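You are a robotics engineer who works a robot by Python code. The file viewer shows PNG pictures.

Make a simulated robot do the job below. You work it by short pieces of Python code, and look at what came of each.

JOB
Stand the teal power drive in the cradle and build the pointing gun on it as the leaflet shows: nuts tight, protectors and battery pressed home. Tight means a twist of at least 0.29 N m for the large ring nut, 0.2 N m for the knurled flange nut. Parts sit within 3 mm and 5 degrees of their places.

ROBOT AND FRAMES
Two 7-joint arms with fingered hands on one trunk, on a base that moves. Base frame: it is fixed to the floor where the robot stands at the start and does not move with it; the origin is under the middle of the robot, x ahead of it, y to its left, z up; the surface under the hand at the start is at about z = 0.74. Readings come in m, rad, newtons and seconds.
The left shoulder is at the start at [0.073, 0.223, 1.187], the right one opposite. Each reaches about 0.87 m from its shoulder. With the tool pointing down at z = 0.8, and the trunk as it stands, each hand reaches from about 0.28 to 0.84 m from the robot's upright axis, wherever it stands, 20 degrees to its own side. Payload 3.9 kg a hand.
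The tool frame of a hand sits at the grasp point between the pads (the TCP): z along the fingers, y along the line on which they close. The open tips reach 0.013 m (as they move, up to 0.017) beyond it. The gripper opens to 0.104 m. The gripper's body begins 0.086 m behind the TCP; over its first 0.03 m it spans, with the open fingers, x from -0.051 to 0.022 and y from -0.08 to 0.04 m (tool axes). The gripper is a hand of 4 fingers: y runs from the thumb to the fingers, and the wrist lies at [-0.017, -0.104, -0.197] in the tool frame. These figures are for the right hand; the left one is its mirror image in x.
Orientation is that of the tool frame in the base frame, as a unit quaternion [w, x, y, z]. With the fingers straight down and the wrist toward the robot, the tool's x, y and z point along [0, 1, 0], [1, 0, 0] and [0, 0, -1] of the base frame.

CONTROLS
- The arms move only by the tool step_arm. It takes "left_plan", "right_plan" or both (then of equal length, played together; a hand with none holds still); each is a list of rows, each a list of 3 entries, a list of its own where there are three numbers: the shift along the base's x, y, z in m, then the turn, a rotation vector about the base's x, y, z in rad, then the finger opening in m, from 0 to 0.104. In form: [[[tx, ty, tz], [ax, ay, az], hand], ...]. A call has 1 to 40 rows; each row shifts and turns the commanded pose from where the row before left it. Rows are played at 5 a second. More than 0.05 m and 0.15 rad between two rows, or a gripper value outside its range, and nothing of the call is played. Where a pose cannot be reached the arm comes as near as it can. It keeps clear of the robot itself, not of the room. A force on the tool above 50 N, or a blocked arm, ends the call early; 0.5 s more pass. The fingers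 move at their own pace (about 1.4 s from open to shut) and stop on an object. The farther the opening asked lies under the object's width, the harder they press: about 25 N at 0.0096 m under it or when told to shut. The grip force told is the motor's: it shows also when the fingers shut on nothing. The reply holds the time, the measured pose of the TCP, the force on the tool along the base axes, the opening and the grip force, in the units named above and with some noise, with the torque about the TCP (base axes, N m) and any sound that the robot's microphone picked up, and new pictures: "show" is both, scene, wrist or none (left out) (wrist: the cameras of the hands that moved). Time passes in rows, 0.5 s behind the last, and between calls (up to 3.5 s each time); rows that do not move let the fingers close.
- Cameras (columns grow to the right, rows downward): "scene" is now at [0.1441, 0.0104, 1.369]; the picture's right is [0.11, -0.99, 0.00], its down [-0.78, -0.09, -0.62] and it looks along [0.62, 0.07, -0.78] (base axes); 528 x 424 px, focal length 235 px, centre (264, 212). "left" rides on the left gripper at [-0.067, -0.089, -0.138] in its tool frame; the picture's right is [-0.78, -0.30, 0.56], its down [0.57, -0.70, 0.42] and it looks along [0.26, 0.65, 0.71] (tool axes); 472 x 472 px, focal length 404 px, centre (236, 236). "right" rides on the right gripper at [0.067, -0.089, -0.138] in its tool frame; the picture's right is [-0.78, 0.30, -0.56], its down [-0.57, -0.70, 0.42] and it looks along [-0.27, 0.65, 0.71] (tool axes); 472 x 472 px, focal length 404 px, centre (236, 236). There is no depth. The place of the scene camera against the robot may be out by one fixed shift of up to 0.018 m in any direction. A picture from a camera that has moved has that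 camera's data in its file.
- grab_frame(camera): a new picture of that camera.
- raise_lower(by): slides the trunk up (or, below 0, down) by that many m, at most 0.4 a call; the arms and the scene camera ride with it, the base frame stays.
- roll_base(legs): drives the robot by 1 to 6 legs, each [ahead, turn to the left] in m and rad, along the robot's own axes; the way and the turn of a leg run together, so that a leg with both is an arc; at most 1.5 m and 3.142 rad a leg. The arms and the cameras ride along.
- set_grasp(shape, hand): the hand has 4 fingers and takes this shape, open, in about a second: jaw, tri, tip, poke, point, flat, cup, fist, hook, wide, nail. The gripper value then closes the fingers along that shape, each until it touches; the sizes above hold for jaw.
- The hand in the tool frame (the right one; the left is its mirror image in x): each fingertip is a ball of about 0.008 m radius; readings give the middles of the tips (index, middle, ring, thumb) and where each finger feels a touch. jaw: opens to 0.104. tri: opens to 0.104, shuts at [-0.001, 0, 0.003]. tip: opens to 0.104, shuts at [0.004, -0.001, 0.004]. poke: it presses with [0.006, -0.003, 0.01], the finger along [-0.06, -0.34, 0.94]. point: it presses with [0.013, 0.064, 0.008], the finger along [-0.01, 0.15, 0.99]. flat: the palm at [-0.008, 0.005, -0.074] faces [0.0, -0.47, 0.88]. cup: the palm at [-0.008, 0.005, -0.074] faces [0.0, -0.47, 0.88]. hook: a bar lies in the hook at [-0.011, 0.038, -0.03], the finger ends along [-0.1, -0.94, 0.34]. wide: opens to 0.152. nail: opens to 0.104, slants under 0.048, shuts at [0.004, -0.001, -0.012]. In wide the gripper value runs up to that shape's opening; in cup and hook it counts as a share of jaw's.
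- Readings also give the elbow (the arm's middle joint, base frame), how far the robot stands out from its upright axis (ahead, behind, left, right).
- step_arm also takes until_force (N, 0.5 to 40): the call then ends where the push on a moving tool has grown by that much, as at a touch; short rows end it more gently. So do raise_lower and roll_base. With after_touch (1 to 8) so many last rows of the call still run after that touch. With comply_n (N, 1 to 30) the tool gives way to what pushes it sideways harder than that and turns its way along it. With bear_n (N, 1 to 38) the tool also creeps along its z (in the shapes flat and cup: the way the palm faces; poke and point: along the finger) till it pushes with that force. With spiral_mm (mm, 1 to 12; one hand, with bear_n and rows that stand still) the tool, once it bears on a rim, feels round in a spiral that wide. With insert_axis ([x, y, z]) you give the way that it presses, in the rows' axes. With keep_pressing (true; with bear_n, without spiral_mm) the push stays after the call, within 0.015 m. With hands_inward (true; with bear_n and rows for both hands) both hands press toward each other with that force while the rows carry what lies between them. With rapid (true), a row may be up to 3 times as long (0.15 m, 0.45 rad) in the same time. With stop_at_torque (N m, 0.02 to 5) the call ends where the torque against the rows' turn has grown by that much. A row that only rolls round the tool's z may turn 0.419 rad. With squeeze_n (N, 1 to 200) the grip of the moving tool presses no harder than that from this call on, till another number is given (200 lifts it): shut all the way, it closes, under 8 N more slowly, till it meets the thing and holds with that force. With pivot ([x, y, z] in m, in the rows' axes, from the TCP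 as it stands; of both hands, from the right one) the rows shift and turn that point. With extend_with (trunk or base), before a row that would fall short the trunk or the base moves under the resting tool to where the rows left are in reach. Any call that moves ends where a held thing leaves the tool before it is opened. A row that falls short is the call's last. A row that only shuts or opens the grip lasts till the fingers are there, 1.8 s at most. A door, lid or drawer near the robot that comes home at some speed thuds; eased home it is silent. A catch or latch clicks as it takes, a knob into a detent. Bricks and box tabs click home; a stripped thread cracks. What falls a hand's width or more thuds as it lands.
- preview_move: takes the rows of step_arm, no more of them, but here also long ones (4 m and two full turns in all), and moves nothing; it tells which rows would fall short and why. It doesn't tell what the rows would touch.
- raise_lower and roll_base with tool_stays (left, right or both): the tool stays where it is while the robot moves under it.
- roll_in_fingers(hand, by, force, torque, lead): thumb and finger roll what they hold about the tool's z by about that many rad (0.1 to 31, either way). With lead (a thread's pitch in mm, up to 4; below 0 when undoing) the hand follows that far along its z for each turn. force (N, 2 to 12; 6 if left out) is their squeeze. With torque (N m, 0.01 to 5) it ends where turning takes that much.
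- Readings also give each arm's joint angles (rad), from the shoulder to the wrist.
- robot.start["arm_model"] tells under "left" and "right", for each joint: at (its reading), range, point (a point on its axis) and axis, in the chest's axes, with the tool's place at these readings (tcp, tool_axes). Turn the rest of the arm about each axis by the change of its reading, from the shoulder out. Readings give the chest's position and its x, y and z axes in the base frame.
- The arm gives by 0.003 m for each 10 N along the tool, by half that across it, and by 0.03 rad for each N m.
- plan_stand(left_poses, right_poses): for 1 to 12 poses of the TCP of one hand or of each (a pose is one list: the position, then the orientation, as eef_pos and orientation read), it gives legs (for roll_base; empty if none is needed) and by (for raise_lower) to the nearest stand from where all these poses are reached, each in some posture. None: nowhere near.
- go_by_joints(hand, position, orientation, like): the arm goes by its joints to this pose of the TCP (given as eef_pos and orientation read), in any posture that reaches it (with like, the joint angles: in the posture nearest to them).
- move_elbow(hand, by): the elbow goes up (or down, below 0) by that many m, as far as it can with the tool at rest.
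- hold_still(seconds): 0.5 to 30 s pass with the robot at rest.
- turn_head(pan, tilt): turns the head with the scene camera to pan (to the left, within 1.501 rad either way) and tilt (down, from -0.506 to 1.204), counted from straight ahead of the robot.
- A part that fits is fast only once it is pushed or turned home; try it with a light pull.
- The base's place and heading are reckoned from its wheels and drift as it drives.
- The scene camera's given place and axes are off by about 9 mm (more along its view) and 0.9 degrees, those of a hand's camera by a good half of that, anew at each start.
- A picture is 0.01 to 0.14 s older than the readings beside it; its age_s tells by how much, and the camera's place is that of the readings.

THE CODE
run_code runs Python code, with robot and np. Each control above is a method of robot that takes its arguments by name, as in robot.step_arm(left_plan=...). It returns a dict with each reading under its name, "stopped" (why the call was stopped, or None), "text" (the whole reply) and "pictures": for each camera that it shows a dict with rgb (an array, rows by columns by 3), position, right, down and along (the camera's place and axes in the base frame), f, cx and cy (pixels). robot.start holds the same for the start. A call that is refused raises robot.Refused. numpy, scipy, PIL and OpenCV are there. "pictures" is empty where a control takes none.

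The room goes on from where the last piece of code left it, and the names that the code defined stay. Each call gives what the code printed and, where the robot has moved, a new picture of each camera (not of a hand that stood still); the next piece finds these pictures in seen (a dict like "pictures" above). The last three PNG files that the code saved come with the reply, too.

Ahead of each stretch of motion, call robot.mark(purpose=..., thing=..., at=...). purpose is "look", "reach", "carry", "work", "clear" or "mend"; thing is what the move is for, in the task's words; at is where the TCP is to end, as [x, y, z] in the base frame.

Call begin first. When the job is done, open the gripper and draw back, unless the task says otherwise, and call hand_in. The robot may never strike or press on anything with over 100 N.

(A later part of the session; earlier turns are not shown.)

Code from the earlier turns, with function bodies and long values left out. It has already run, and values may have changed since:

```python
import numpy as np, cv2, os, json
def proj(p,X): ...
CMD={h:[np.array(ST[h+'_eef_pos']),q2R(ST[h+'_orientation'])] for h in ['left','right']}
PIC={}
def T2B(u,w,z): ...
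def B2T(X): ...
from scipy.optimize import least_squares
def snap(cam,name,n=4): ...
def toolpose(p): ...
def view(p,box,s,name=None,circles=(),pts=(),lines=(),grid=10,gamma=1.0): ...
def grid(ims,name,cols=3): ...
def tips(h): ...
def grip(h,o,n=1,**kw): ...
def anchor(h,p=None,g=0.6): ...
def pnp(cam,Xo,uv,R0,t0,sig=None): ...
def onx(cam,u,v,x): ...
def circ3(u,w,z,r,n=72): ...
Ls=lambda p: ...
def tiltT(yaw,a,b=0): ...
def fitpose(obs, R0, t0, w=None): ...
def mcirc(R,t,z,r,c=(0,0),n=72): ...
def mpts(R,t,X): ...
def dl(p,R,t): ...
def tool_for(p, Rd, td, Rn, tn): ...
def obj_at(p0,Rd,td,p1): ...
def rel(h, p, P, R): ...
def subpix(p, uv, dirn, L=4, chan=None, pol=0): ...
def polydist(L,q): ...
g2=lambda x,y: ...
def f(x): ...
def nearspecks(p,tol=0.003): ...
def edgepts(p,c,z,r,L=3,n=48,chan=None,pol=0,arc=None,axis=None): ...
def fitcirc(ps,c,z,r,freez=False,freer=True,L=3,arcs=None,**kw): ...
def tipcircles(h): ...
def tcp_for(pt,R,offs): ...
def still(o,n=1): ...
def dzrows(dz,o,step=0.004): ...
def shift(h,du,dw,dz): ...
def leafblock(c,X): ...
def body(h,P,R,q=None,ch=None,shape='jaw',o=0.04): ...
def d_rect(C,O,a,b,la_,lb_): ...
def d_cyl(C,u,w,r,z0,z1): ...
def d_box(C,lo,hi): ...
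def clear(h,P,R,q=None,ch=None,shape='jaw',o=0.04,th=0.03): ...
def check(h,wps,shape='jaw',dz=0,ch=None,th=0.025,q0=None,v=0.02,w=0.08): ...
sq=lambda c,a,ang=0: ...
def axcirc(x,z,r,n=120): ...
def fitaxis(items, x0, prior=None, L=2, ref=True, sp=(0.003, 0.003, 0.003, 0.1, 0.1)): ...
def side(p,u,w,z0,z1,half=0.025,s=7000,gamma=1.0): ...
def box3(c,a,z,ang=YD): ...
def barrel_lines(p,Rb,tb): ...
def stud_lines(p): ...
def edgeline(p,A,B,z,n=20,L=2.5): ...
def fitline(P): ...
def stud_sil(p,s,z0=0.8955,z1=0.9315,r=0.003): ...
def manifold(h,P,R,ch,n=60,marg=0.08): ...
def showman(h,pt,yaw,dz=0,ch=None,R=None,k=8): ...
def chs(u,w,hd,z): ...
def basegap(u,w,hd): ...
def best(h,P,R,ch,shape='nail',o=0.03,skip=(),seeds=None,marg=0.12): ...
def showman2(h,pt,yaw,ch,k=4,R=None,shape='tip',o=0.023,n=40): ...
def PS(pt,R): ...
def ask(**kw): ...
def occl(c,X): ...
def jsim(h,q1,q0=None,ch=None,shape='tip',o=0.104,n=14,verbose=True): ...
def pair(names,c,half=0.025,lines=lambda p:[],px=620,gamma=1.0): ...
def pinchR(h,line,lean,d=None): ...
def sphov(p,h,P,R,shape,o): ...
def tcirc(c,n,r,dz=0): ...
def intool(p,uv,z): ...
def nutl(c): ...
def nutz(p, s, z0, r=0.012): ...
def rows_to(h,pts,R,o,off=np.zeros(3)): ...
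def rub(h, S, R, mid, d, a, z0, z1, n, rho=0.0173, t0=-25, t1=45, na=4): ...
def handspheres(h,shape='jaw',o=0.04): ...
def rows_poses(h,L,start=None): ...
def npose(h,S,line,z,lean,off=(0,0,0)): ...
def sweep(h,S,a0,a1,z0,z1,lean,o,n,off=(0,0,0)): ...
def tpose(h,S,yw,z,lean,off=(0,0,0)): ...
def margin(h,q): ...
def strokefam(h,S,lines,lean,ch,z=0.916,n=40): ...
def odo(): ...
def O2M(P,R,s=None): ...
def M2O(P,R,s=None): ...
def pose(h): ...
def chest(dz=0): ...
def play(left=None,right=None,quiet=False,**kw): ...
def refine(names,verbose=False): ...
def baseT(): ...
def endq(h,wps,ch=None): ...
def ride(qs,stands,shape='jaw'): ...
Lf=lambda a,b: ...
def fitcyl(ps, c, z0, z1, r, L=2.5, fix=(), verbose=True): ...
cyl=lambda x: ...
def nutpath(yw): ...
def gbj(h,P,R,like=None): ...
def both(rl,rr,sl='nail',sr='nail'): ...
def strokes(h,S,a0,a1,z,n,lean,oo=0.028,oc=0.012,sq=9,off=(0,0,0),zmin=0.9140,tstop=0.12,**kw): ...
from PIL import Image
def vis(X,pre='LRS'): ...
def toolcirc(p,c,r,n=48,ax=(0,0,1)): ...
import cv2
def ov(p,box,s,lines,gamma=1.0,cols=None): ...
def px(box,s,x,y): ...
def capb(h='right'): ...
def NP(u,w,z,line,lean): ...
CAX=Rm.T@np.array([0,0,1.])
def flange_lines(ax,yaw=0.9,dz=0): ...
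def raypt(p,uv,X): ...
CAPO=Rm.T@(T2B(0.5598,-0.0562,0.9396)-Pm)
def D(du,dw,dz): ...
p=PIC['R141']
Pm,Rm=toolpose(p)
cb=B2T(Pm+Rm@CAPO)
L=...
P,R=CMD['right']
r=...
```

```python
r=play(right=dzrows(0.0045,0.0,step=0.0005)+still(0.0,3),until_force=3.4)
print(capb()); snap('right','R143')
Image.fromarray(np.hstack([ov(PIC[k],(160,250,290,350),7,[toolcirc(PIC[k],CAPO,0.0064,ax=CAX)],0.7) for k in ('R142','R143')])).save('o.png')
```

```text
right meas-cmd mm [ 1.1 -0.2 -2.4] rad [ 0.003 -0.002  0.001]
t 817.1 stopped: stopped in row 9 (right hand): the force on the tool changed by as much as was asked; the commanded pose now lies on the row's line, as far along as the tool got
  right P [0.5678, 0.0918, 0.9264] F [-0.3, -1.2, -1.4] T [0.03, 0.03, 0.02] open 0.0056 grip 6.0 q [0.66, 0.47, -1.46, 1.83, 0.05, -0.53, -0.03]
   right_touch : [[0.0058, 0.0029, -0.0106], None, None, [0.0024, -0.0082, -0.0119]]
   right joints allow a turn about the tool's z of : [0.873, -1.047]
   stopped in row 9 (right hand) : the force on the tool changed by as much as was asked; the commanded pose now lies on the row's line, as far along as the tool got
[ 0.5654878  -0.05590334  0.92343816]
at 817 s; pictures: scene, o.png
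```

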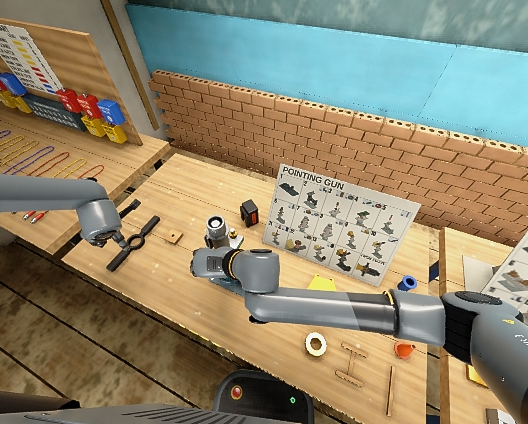

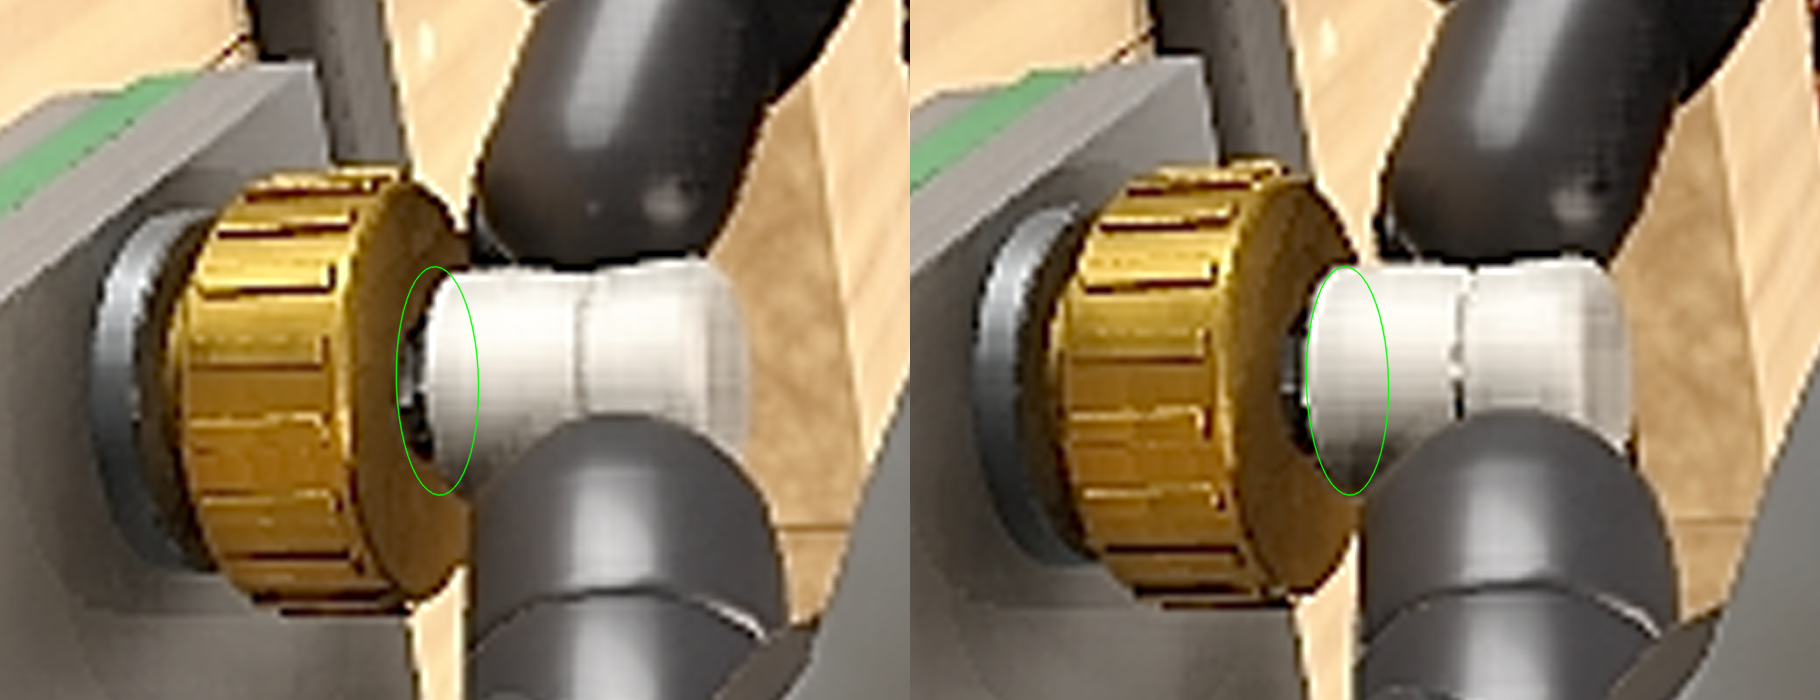

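```python
def vis2(X):
    out=[]
    for k,p in PIC.items():
        uv=np.ravel(proj(p,np.array(X)))
        v=np.array(X)-np.array(p['position']); d=v@np.array(p['along'])
        H,W=p['rgb'].shape[:2]
        if d>0 and 5<uv[0]<W-5 and 5<uv[1]<H-5:
            vt=B2T(np.array(p['position']))-B2T(np.array(X))
            out.append((k,round(float(p['f']/d/1000),2),int(np.degrees(np.arctan2(vt[1],vt[0]))),int(np.degrees(np.arctan2(vt[2],np.hypot(*vt[:2]))))))
    return sorted(out,key=lambda x:-x[1])
print(vis2(T2B(0.735,-0.355,0.77))[:60])
print()
print([v for v in vis2(T2B(0.621,-0.02,1.0)) if v[0][0]=='L' and 58<=int(''.join(c for c in v[0].split('_')[0] if c.isdigit()))][:70])
```

```text
[('R105', 1.2, -117, 44), ('R33', 1.11, -140, 34), ('R1', 1.08, 118, 70), ('R64', 1.08, -128, 19), ('R61', 1.07, -128, 20), ('R132', 1.06, -172, 39), ('R68', 0.92, -134, 9), ('R69', 0.92, -134, 9), ('R67', 0.9, -135, 11), ('R70', 0.89, -134, 12), ('R103', 0.86, -112, 44), ('L14', 0.82, 107, 25), ('L41', 0.82, 113, 32), ('L13', 0.79, 108, 28), ('L36', 0.79, 113, 35), ('L37', 0.79, 113, 35), ('L38', 0.79, 113, 35), ('L39', 0.79, 113, 35), ('L40', 0.79, 113, 35), ('L24', 0.77, 99, 17), ('L28', 0.77, 99, 16), ('R92', 0.77, -131, 36), ('L12', 0.76, 112, 27), ('L42', 0.75, 113, 37), ('R0', 0.74, 160, 46), ('L53', 0.7, 114, 42), ('L60', 0.69, 115, 42), ('L52', 0.68, 114, 44), ('L59', 0.67, 115, 44), ('L49', 0.66, 102, 17), ('L50', 0.66, 102, 17), ('L58', 0.66, 114, 45), ('L15', 0.64, 99, 29), ('L16', 0.64, 99, 29), ('L21', 0.64, 99, 29), ('L23', 0.64, 99, 29), ('L51', 0.64, 102, 19), ('L61', 0.64, 107, 33), ('L65', 0.64, 107, 33), ('L66', 0.64, 107, 33), ('L67', 0.64, 107, 33), ('L71', 0.64, 107, 33), ('L72', 0.64, 107, 33), ('L73', 0.64, 107, 33), ('L77', 0.64, 107, 33), ('L78', 0.64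, 107, 33), ('L79', 0.64, 107, 33), ('L80', 0.64, 107, 33), ('L81', 0.64, 107, 33), ('L83', 0.64, 107, 33), ('L85', 0.64, 107, 33), ('L86', 0.64, 107, 33), ('L87', 0.64, 107, 33), ('L88', 0.64, 107, 33), ('L89', 0.64, 107, 33), ('L90', 0.64, 107, 33), ('L91', 0.64, 107, 33), ('L55', 0.63, 113, 19), ('L56', 0.61, 113, 21), ('L43', 0.6, 102, 26)]

[('L118', 3.96, -65, 32), ('L112', 3.33, -81, 27), ('L113', 3.33, -81, 27), ('L110', 3.28, -81, 28), ('L111', 3.28, -81, 28), ('L109', 3.2, -82, 29), ('L115', 3.17, -105, 20), ('L117', 3.16, -107, 20), ('L119', 3.05, -95, 24), ('L60', 2.3, 143, 62), ('L59', 2.1, 142, 65), ('L58', 2.0, 140, 67), ('L61', 1.75, 104, 33), ('L65', 1.75, 104, 33), ('L67', 1.75, 104, 33), ('L77', 1.75, 104, 33), ('L78', 1.75, 104, 33), ('L79', 1.75, 104, 33), ('L80', 1.75, 104, 33), ('L81', 1.75, 104, 33), ('L83', 1.75, 104, 33), ('L85', 1.75, 104, 33), ('L88', 1.75, 104, 33), ('L89', 1.75, 104, 33), ('L90', 1.75, 104, 33), ('L91', 1.75, 104, 33), ('L66', 1.74, 104, 33), ('L71', 1.74, 104, 33), ('L72', 1.74, 104, 33), ('L73', 1.74, 104, 33), ('L86', 1.74, 104, 32), ('L87', 1.74, 104, 33), ('L93', 1.26, 110, 13), ('L92', 1.06, 112, 29), ('L103', 0.92, 134, 28)]
at 817 s; pictures: none, as the robot has not moved
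```

```python
def cropat(k,X,half,px_=620,gamma=1.0,lines=(),cols=None):
    p=PIC[k]; uv=np.ravel(proj(p,X)); d=(X-np.array(p['position']))@np.array(p['along'])
    h=max(4,half*p['f']/d); s=px_/(2*h)
    im=ov(p,(uv[0]-h,uv[1]-h,uv[0]+h+1e-6,uv[1]+h+1e-6),s,lines,gamma,cols)
    im=cv2.resize(im,(px_,px_)) if im.shape[:2]!=(px_,px_) else im
    im=np.ascontiguousarray(im)
    cv2.putText(im,'%s x0=%.1f y0=%.1f s=%.2f'%(k,uv[0]-h,uv[1]-h,s),(5,px_-8),cv2.FONT_HERSHEY_SIMPLEX,0.5,(255,0,255),1,cv2.LINE_AA)
    return im
Xh=T2B(0.70,-0.355,0.78)
grid([cropat(k,Xh,0.09) for k in ['R105','R33','R1','R64','R132','R103','L14','L41','R92']],'hop.png')
```

```text
at 817 s; pictures: hop.png
```

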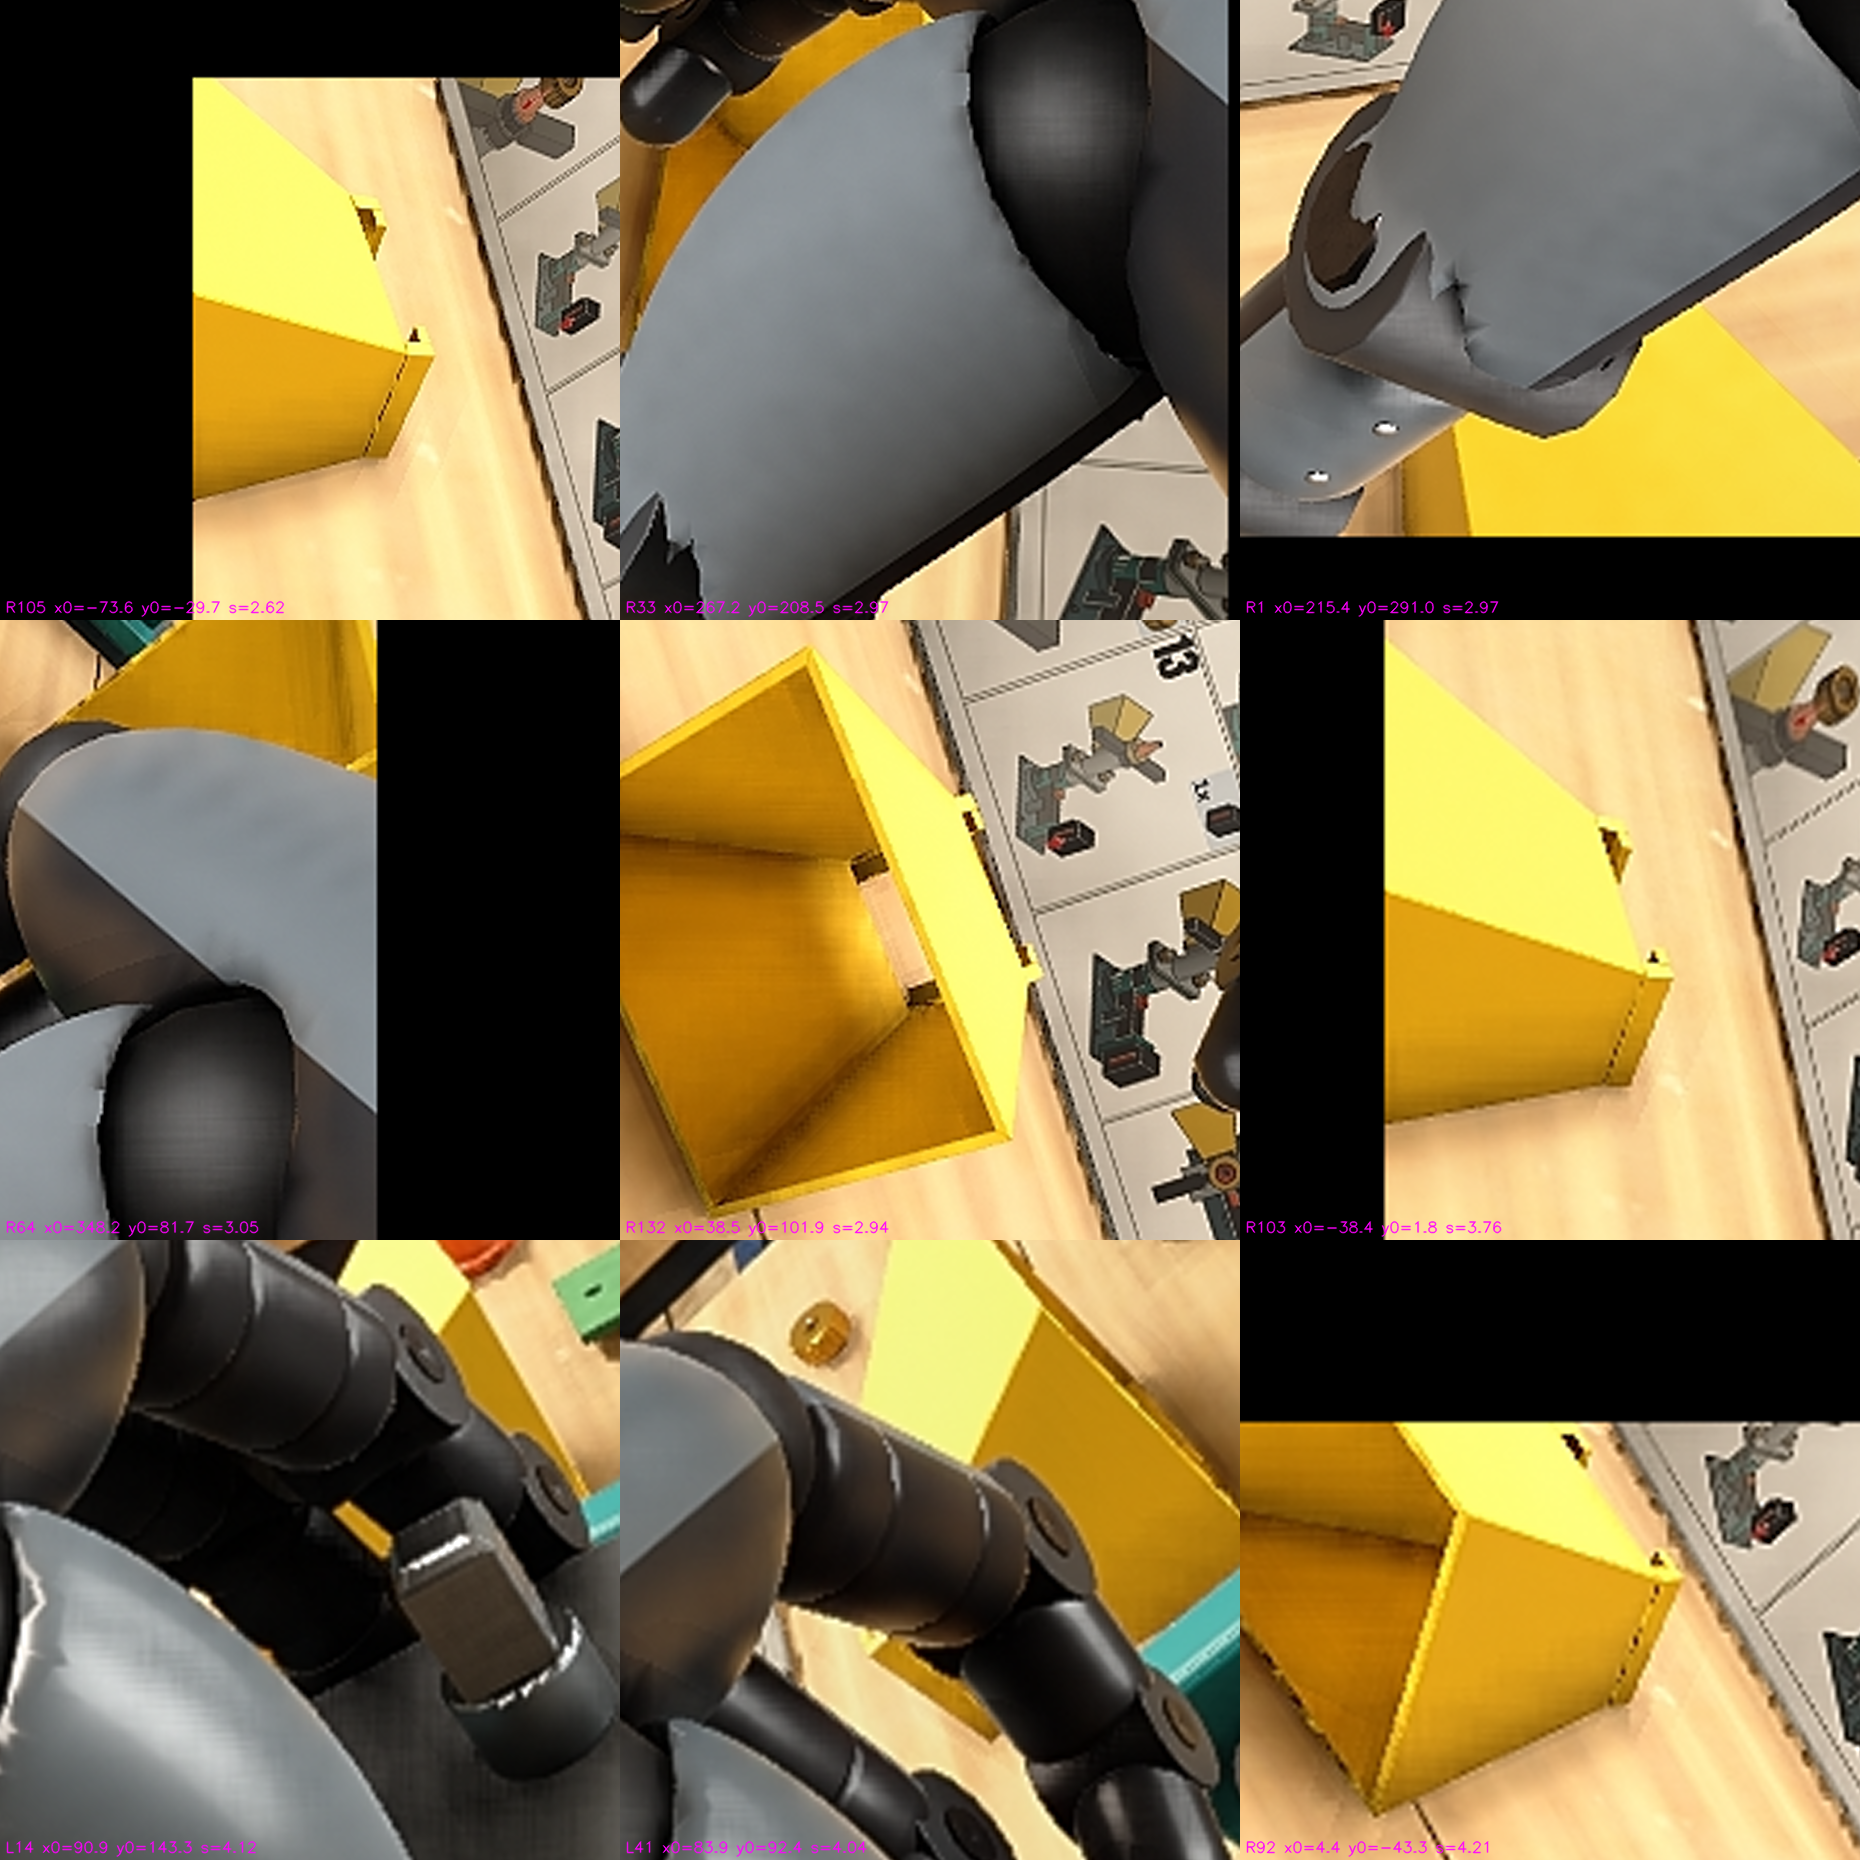

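```python
def tp(x0,y0,s,X,Y,ox=0,oy=0): return (x0+(X-ox-(s-1)/2)/s, y0+(Y-oy-(s-1)/2)/s)
# hopper local: x toward mouth, y left of that, origin = back face of body (front of slot), bottom, centre
def hop_pts(d):
    L,b0,b1,h0,h1,e=d
    return dict(mTp=(L,-b1,h1),mTm=(L,b1,h1),mBp=(L,-b1,0),mBm=(L,b1,0),bTp=(0,-b0,h0),bTm=(0,b0,h0),bBm=(0,b0,0),bBp=(0,-b0,0),lTp=(-e,-b0,h0),lTm=(-e,b0,h0),lBm=(-e,b0,0),lBp=(-e,-b0,0))
obsH=[]
a=(38.5,101.9,2.94); 
for n,X,Y in [('mTp',808,647),('mTm',1011,1139),('mBm',709,1216),('bTp',955,797),('lTp',971,792),('bTm',1029,981),('lTm',1043,976)]: obsH.append(('R132',n,tp(*a,X,Y,620,620)))
obsH.append(('R132','mBp',(9.3,170.3)))
a=(-73.6,-29.7,2.62)
for n,X,Y in [('lTm',433,355),('bTm',407,355),('lBm',389,456),('bBm',363,457),('lTp',379,198),('bTp',350,196)]: obsH.append(('R105',n,tp(*a,X,Y)))
a=(-38.4,1.8,3.76)
for n,X,Y in [('lTm',1674,978),('bTm',1646,976),('lBm',1631,1084),('bBm',1602,1084),('lTp',1621,817),('bTp',1597,817)]: obsH.append(('R103',n,tp(*a,X,Y,1240,620)))
a=(4.4,-43.3,4.21)
for n,X,Y in [('mTm',1460,1510),('mBm',1378,1815),('lTm',1683,1579),('lBm',1630,1702)]: obsH.append(('R92',n,tp(*a,X,Y,1240,1240)))
def hopW(x,pt):
    u,w,yw=x[:3]; c,s=np.cos(yw),np.sin(yw)
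    return T2B(u+c*pt[0]-s*pt[1],w+s*pt[0]+c*pt[1],0.7407+pt[2])
ks=['R132','R105','R103','R92']
def res(x):
    H=hop_pts(x[3:9]); out=[]
    for k,n,uv in obsH:
        dx=x[9+3*ks.index(k):12+3*ks.index(k)]
        out+=list(np.ravel(proj(PIC[k],hopW(x,H[n])+dx))-uv)
    return np.r_[out,x[9:]/0.001*0.5]
x0=np.r_[0.735,-0.355,np.pi,0.11,0.028,0.055,0.047,0.1,0.009,np.zeros(12)]
s=least_squares(res,x0,x_scale=np.r_[0.001,0.001,0.01,np.ones(18)*0.001]); HX=s.x
print(np.round(HX[:2],4),np.degrees(HX[2]),np.round(HX[3:9],4),np.round(HX[9:],4)); print(np.round(s.fun[:48],1))
def hop_lines(x,W=None):
    H=hop_pts(x[3:9]); W=W or (lambda pt:hopW(x,pt))
    E=[('mTp','mTm','mBm','mBp','mTp'),('mTp','bTp','lTp','lBp','bBp','mBp'),('mTm','bTm','lTm','lBm','bBm','mBm'),('bBp','bTp','bTm','bBm','bBp')]
    return [np.array([W(H[n]) for n in e]) for e in E]
grid([cropat(k,Xh,0.09,lines=hop_lines(HX)) for k in ['R105','R132','R103','R92','S121','L41']],'hop.png')
```

```text
[ 0.7173 -0.347 ] 186.3336855933918 [0.0936 0.0292 0.0541 0.0509 0.1041 0.008 ] [ 0.0001 -0.0011  0.0007  0.      0.0004 -0.0002 -0.0002  0.0002  0.0003
  0.0001  0.0004  0.0001]
[ 0.4  0.4 -0.4 -0.6  0.6  0.3 -0.2  0.1  0.   0.7 -0.1  0.2  0.1 -0.3
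 -0.7 -0.7  0.7  0.3  0.4 -0.4 -0.3  0.3  0.2 -0.1 -0.9  0.4 -0.1 -0.5
 -0.1 -0.1 -0.1 -0.4 -0.2  0.3  0.5 -0.   0.5  0.8 -0.5 -0.4  0.9  0.1
 -1.3 -0.2  0.2 -0.1  0.1  0.2]
at 817 s; pictures: hop.png
```

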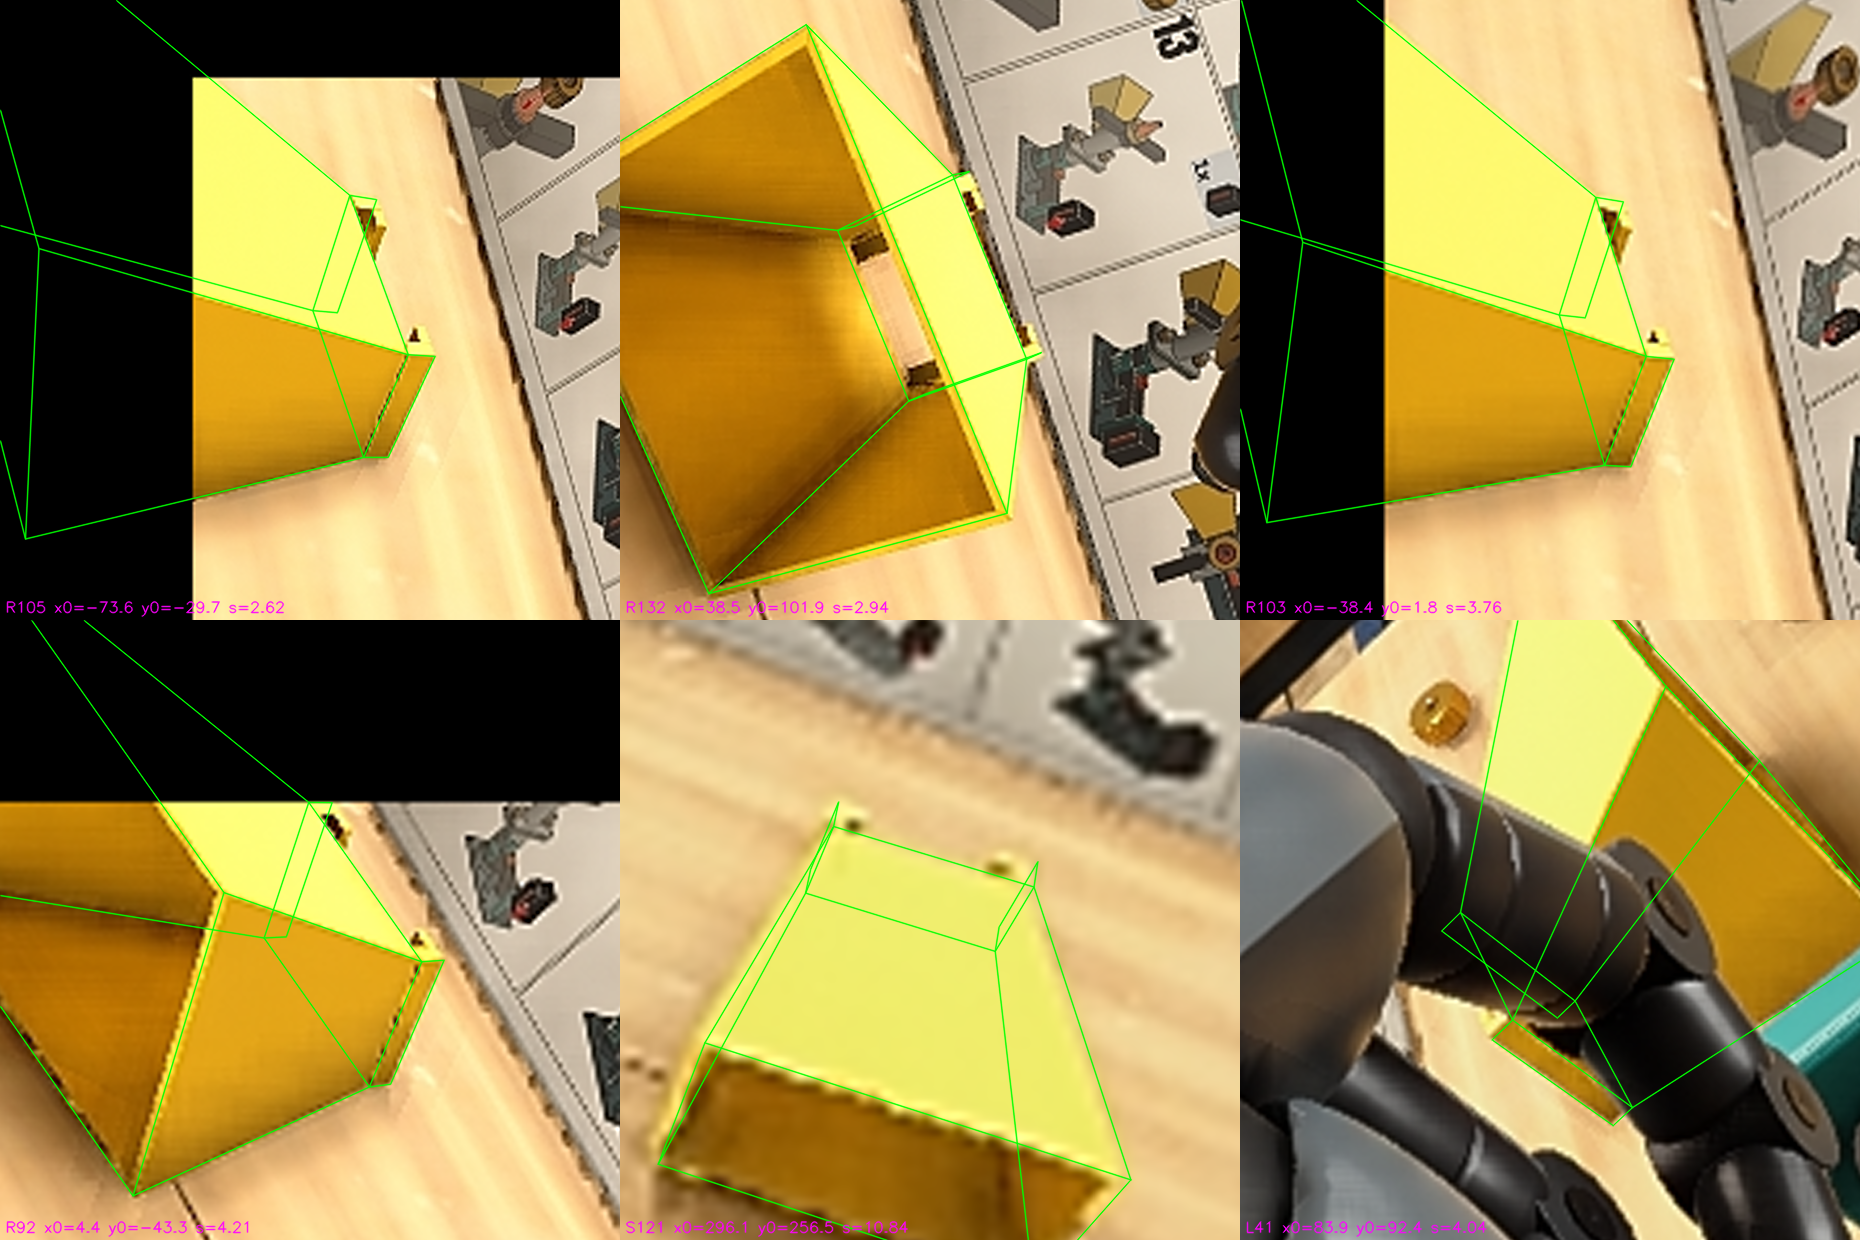

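```python
def cr(k,box,s,rotk=1):
    im=ov(PIC[k],box,s,[]); return np.ascontiguousarray(np.rot90(im,rotk))
a=cr('R105',(215,40,315,140),6.2); b=cr('R105',(140,80,240,190),6.2)[:620,:620]; c=cr('R105',(120,10,220,110),6.2)
d=cr('R93',(80,20,190,130),5.7)[:620,:620]; e=cr('R132',(150,110,250,210),6.2); f=cr('R132',(185,175,285,275),6.2)
grid([cv2.resize(x,(620,620)) for x in (a,b,c,d,e,f)],'lf.png')
```

```text
at 817 s; pictures: lf.png
```

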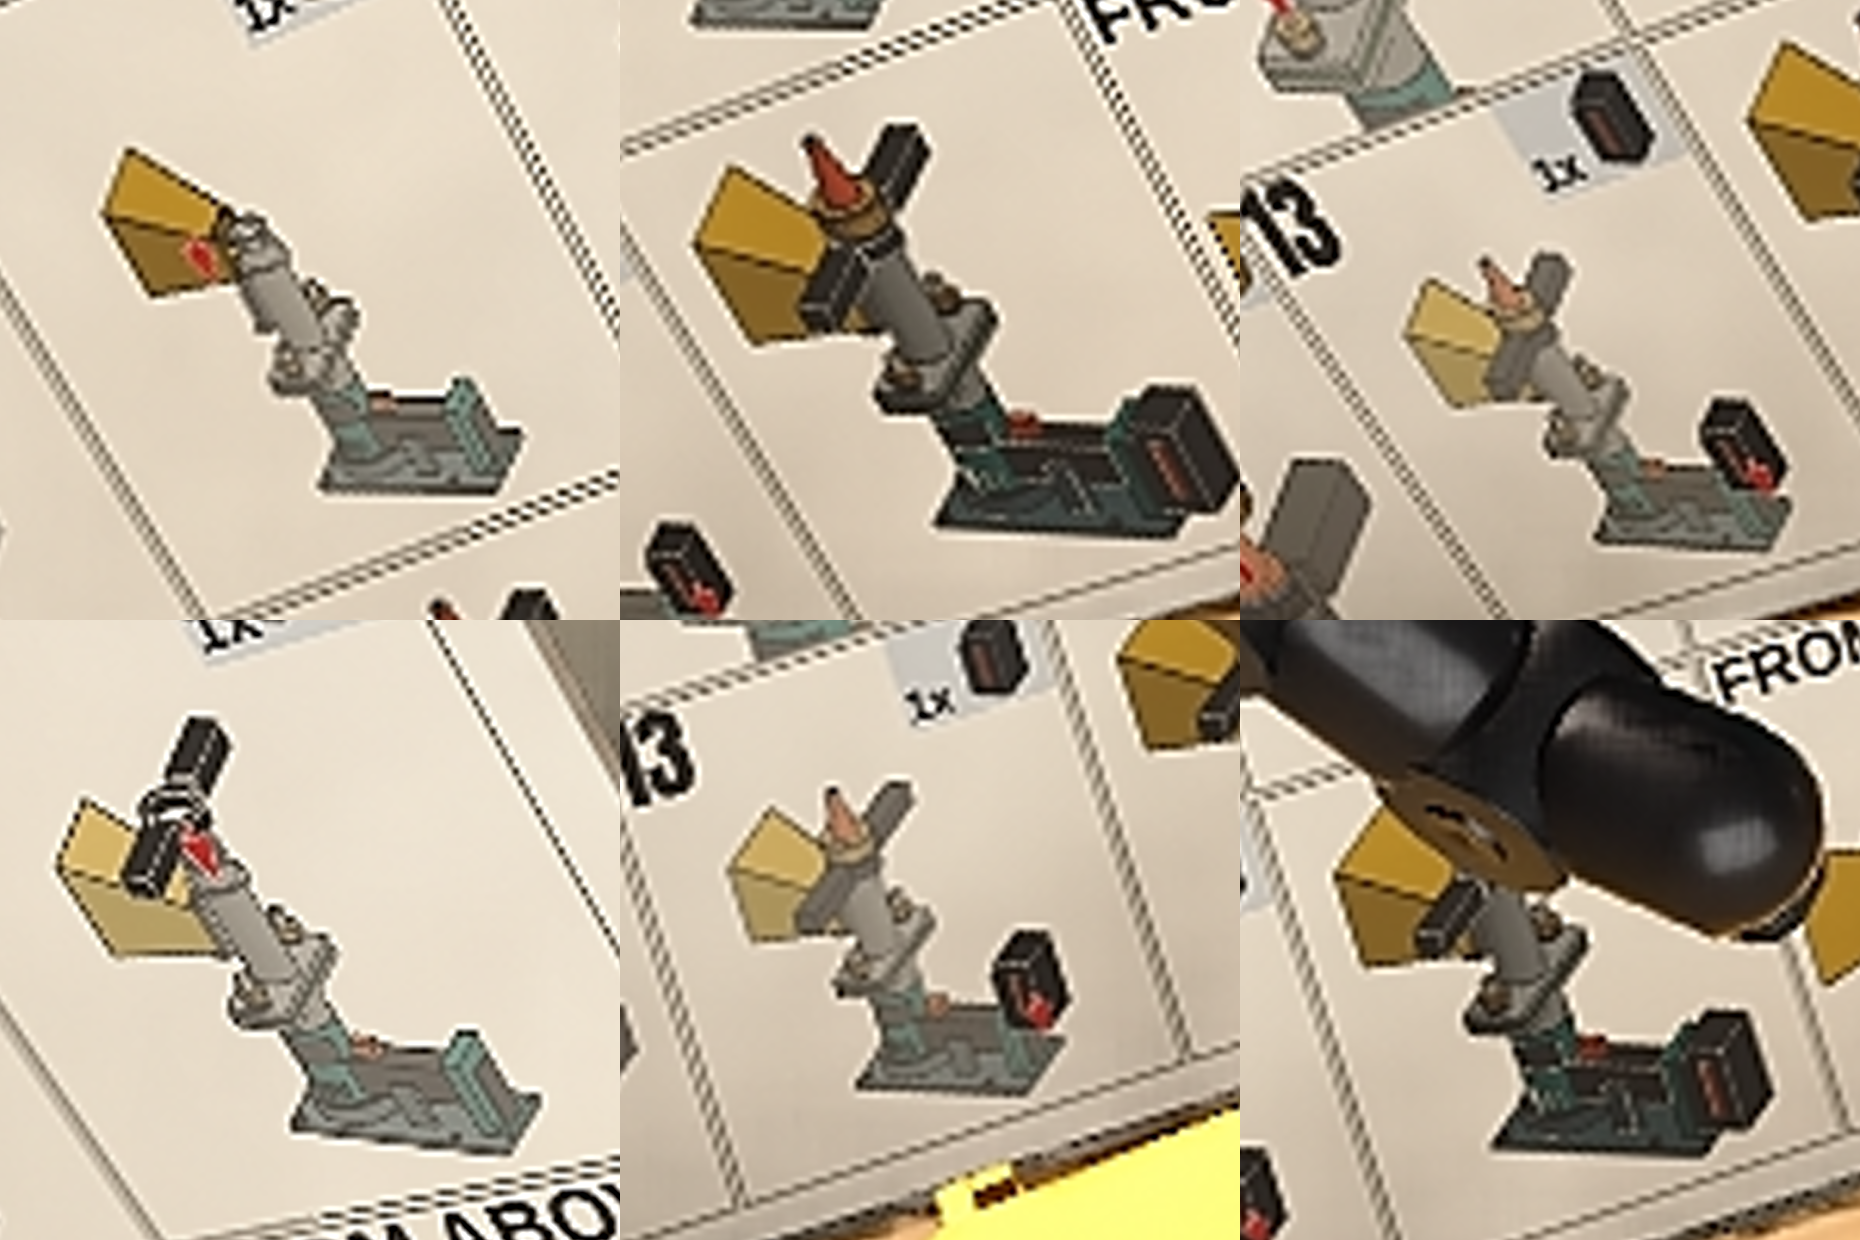

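```python
Xr=T2B(0.621,-0.02,0.98)
print([v for v in vis2(Xr) if v[0][0]=='L' and v[1]>1.2 and int(''.join(c for c in v[0].split('_')[0] if c.isdigit()))>=52][:24])
grid([cropat(k,Xr,0.045,gamma=0.7) for k in ['L61','L60','L59','L58','L93','L118']],'rail.png')
```

```text
[('L118', 3.47, -65, 40), ('L114', 3.3, -81, 28), ('L112', 2.98, -81, 35), ('L113', 2.97, -81, 34), ('L110', 2.94, -81, 35), ('L111', 2.94, -81, 35), ('L109', 2.87, -82, 36), ('L116', 2.86, -106, 25), ('L115', 2.84, -105, 27), ('L117', 2.83, -107, 26), ('L119', 2.75, -95, 31), ('L53', 2.25, 141, 64), ('L60', 2.13, 143, 65), ('L52', 2.0, 140, 67), ('L59', 1.95, 142, 67), ('L58', 1.87, 140, 69), ('L80', 1.65, 104, 36), ('L83', 1.65, 104, 36), ('L88', 1.65, 104, 36), ('L90', 1.65, 104, 36), ('L91', 1.65, 104, 36), ('L61', 1.64, 104, 36), ('L65', 1.64, 104, 36), ('L66', 1.64, 104, 36)]
at 817 s; pictures: rail.png
```

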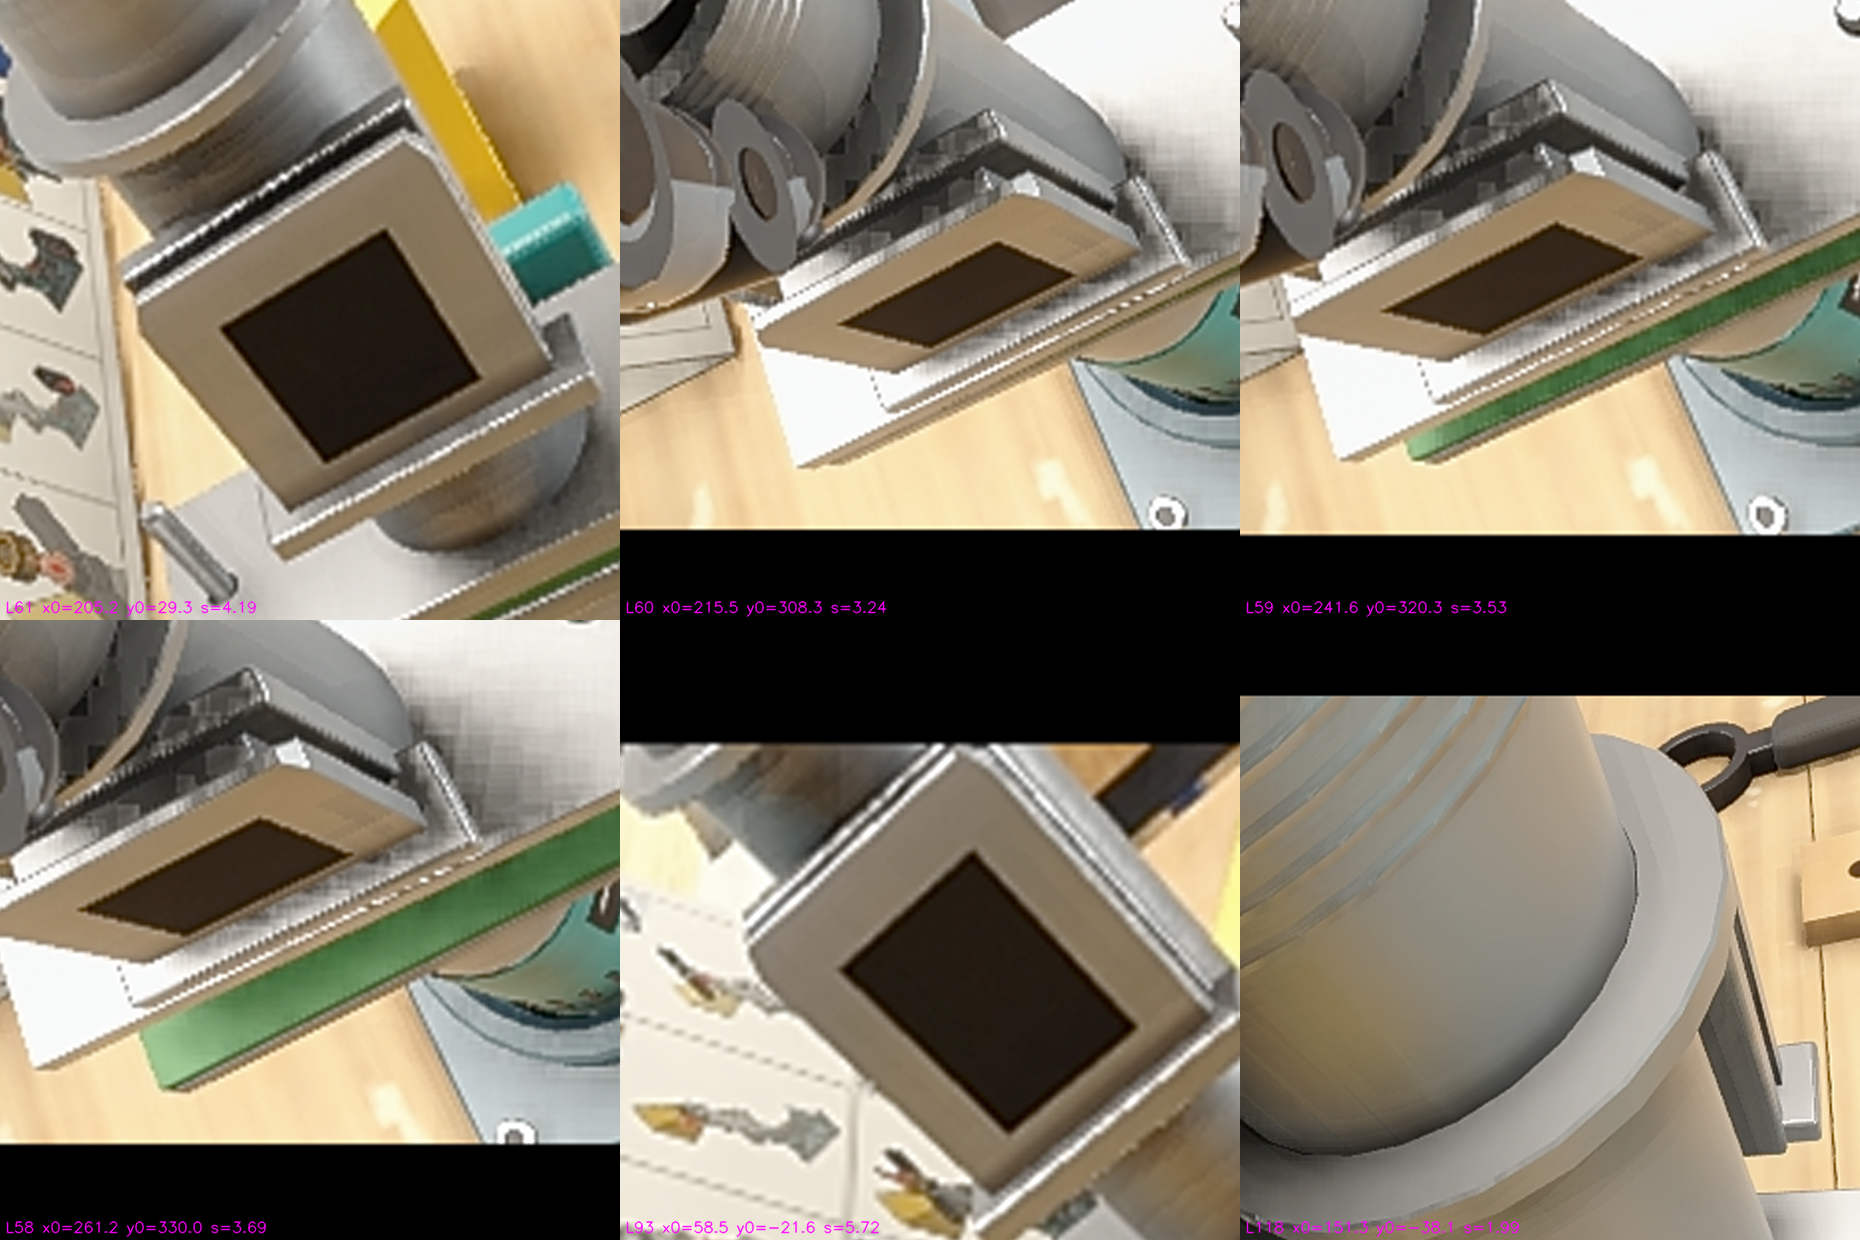

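```python
def rail_pts(x):
    uc,wf,a,zt,cx,cz,zb,da,dt,db,lw,la,yw=x[:13]
    c,s=np.cos(yw),np.sin(yw)
    T=lambda p,q,z: T2B(uc+c*p-s*q,wf+s*p+c*q,z)
    return dict(dTm=T(-da,0,dt),dTp=T(da,0,dt),dBp=T(da,0,db),dBm=T(-da,0,db),sm=T(-a+cx,0,zt),em=T(-a,0,zt-cz),bm=T(-a,0,zb),bp=T(a,0,zb),ep=T(a,0,zt-cz),sp=T(a-cx,0,zt),lm=T(-la,lw,zb),lp=T(la,lw,zb))
obsR=[]
a=(205.2,29.3,4.19)
for n,X,Y in [('dTm',388,230),('dTp',220,328),('dBp',325,463),('dBm',483,378),('sm',404,140),('em',432,160),('bm',552,362),('bp',288,512),('ep',138,330),('sp',138,305),('lm',589,368),('lp',272,545)]: obsR.append(('L61',n,tp(*a,X,Y)))
a=(58.5,-21.6,5.72)
for n,X,Y in [('dTm',972,850),('dTp',840,970),('dBp',1008,1133),('dBm',1137,1027),('sm',955,757),('em',985,762),('bm',1211,1021),('bp',988,1193),('ep',757,975),('sp',748,940)]: obsR.append(('L93',n,tp(*a,X,Y,620,620)))
a=(215.5,308.3,3.24)
for n,X,Y in [('dTm',1000,241),('dTp',841,323),('dBp',932,347),('dBm',1075,274),('sm',1005,195),('em',1040,197),('bm',1138,247),('bp',912,373),('ep',762,344),('sp',762,327),('lm',1187,260),('lp',888,408)]: obsR.append(('L60',n,tp(*a,X,Y,620,0)))
ks=['L61','L93','L60']
def res(x):
    H=rail_pts(x); out=[]
    for k,n,uv in obsR:
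        dx=x[13+3*ks.index(k):16+3*ks.index(k)]
        out+=list(np.ravel(proj(PIC[k],H[n]+dx))-uv)
    return np.r_[out,x[13:]/0.001*0.5]
x0=np.r_[0.621,-0.018,0.0235,1.002,0.003,0.003,0.955,0.014,0.993,0.964,0.005,0.028,0.015,np.zeros(9)]
s=least_squares(res,x0,x_scale=np.r_[np.ones(12)*0.001,0.01,np.ones(9)*0.001]); RX=s.x
print(dict(zip('uc wf a zt cx cz zb da dt db lw la yw'.split(),np.round(RX[:13],4)))); print(np.round(RX[13:],4)); print(np.round(s.fun[:68],1))
def rail_lines(x,t=0.003):
    H=rail_pts(x); f=np.array([H[n] for n in ('sm','em','bm','bp','ep','sp','sm')])
    return [f,f+D(0,-t,0),np.array([H['lm'],H['lp']])]
grid([cropat(k,Xr,0.045,gamma=0.7,lines=rail_lines(RX)) for k in ['L61','L60','L93','L118','L117','R124']],'rail.png')
```

```text
{'uc': np.float64(0.6209), 'wf': np.float64(-0.0231), 'a': np.float64(0.0232), 'zt': np.float64(0.9947), 'cx': np.float64(0.0025), 'cz': np.float64(0.0043), 'zb': np.float64(0.9446), 'da': np.float64(0.0137), 'dt': np.float64(0.9834), 'db': np.float64(0.9505), 'lw': np.float64(0.0041), 'la': np.float64(0.0284), 'yw': np.float64(0.0351)}
[-0.001   0.0004  0.0004  0.0017  0.0005 -0.0002 -0.0007 -0.0009 -0.0002]
[-0.2 -0.4  0.5  0.2  0.4 -0.1 -0.4 -0.3 -1.7  0.3 -1.2 -1.4  0.2  1.9
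  1.1 -0.1  1.   0.3  0.6 -0.6  0.5  0.6 -0.5 -0.3  0.5 -0.   0.3  0.4
  0.1  0.3 -0.  -0.4 -1.  -1.2  0.1  0.4 -0.2 -1.2  0.9  0.8  0.2  0.3
 -0.4  0.5 -0.4 -1.4 -0.  -0.8  0.5 -0.6  0.6 -0.9  2.   1.  -0.3 -0.4
  0.9  1.  -3.4 -0.1  0.9 -0.3  0.5  1.6 -1.3  0.1 -0.8  0.7]
at 817 s; pictures: rail.png
```

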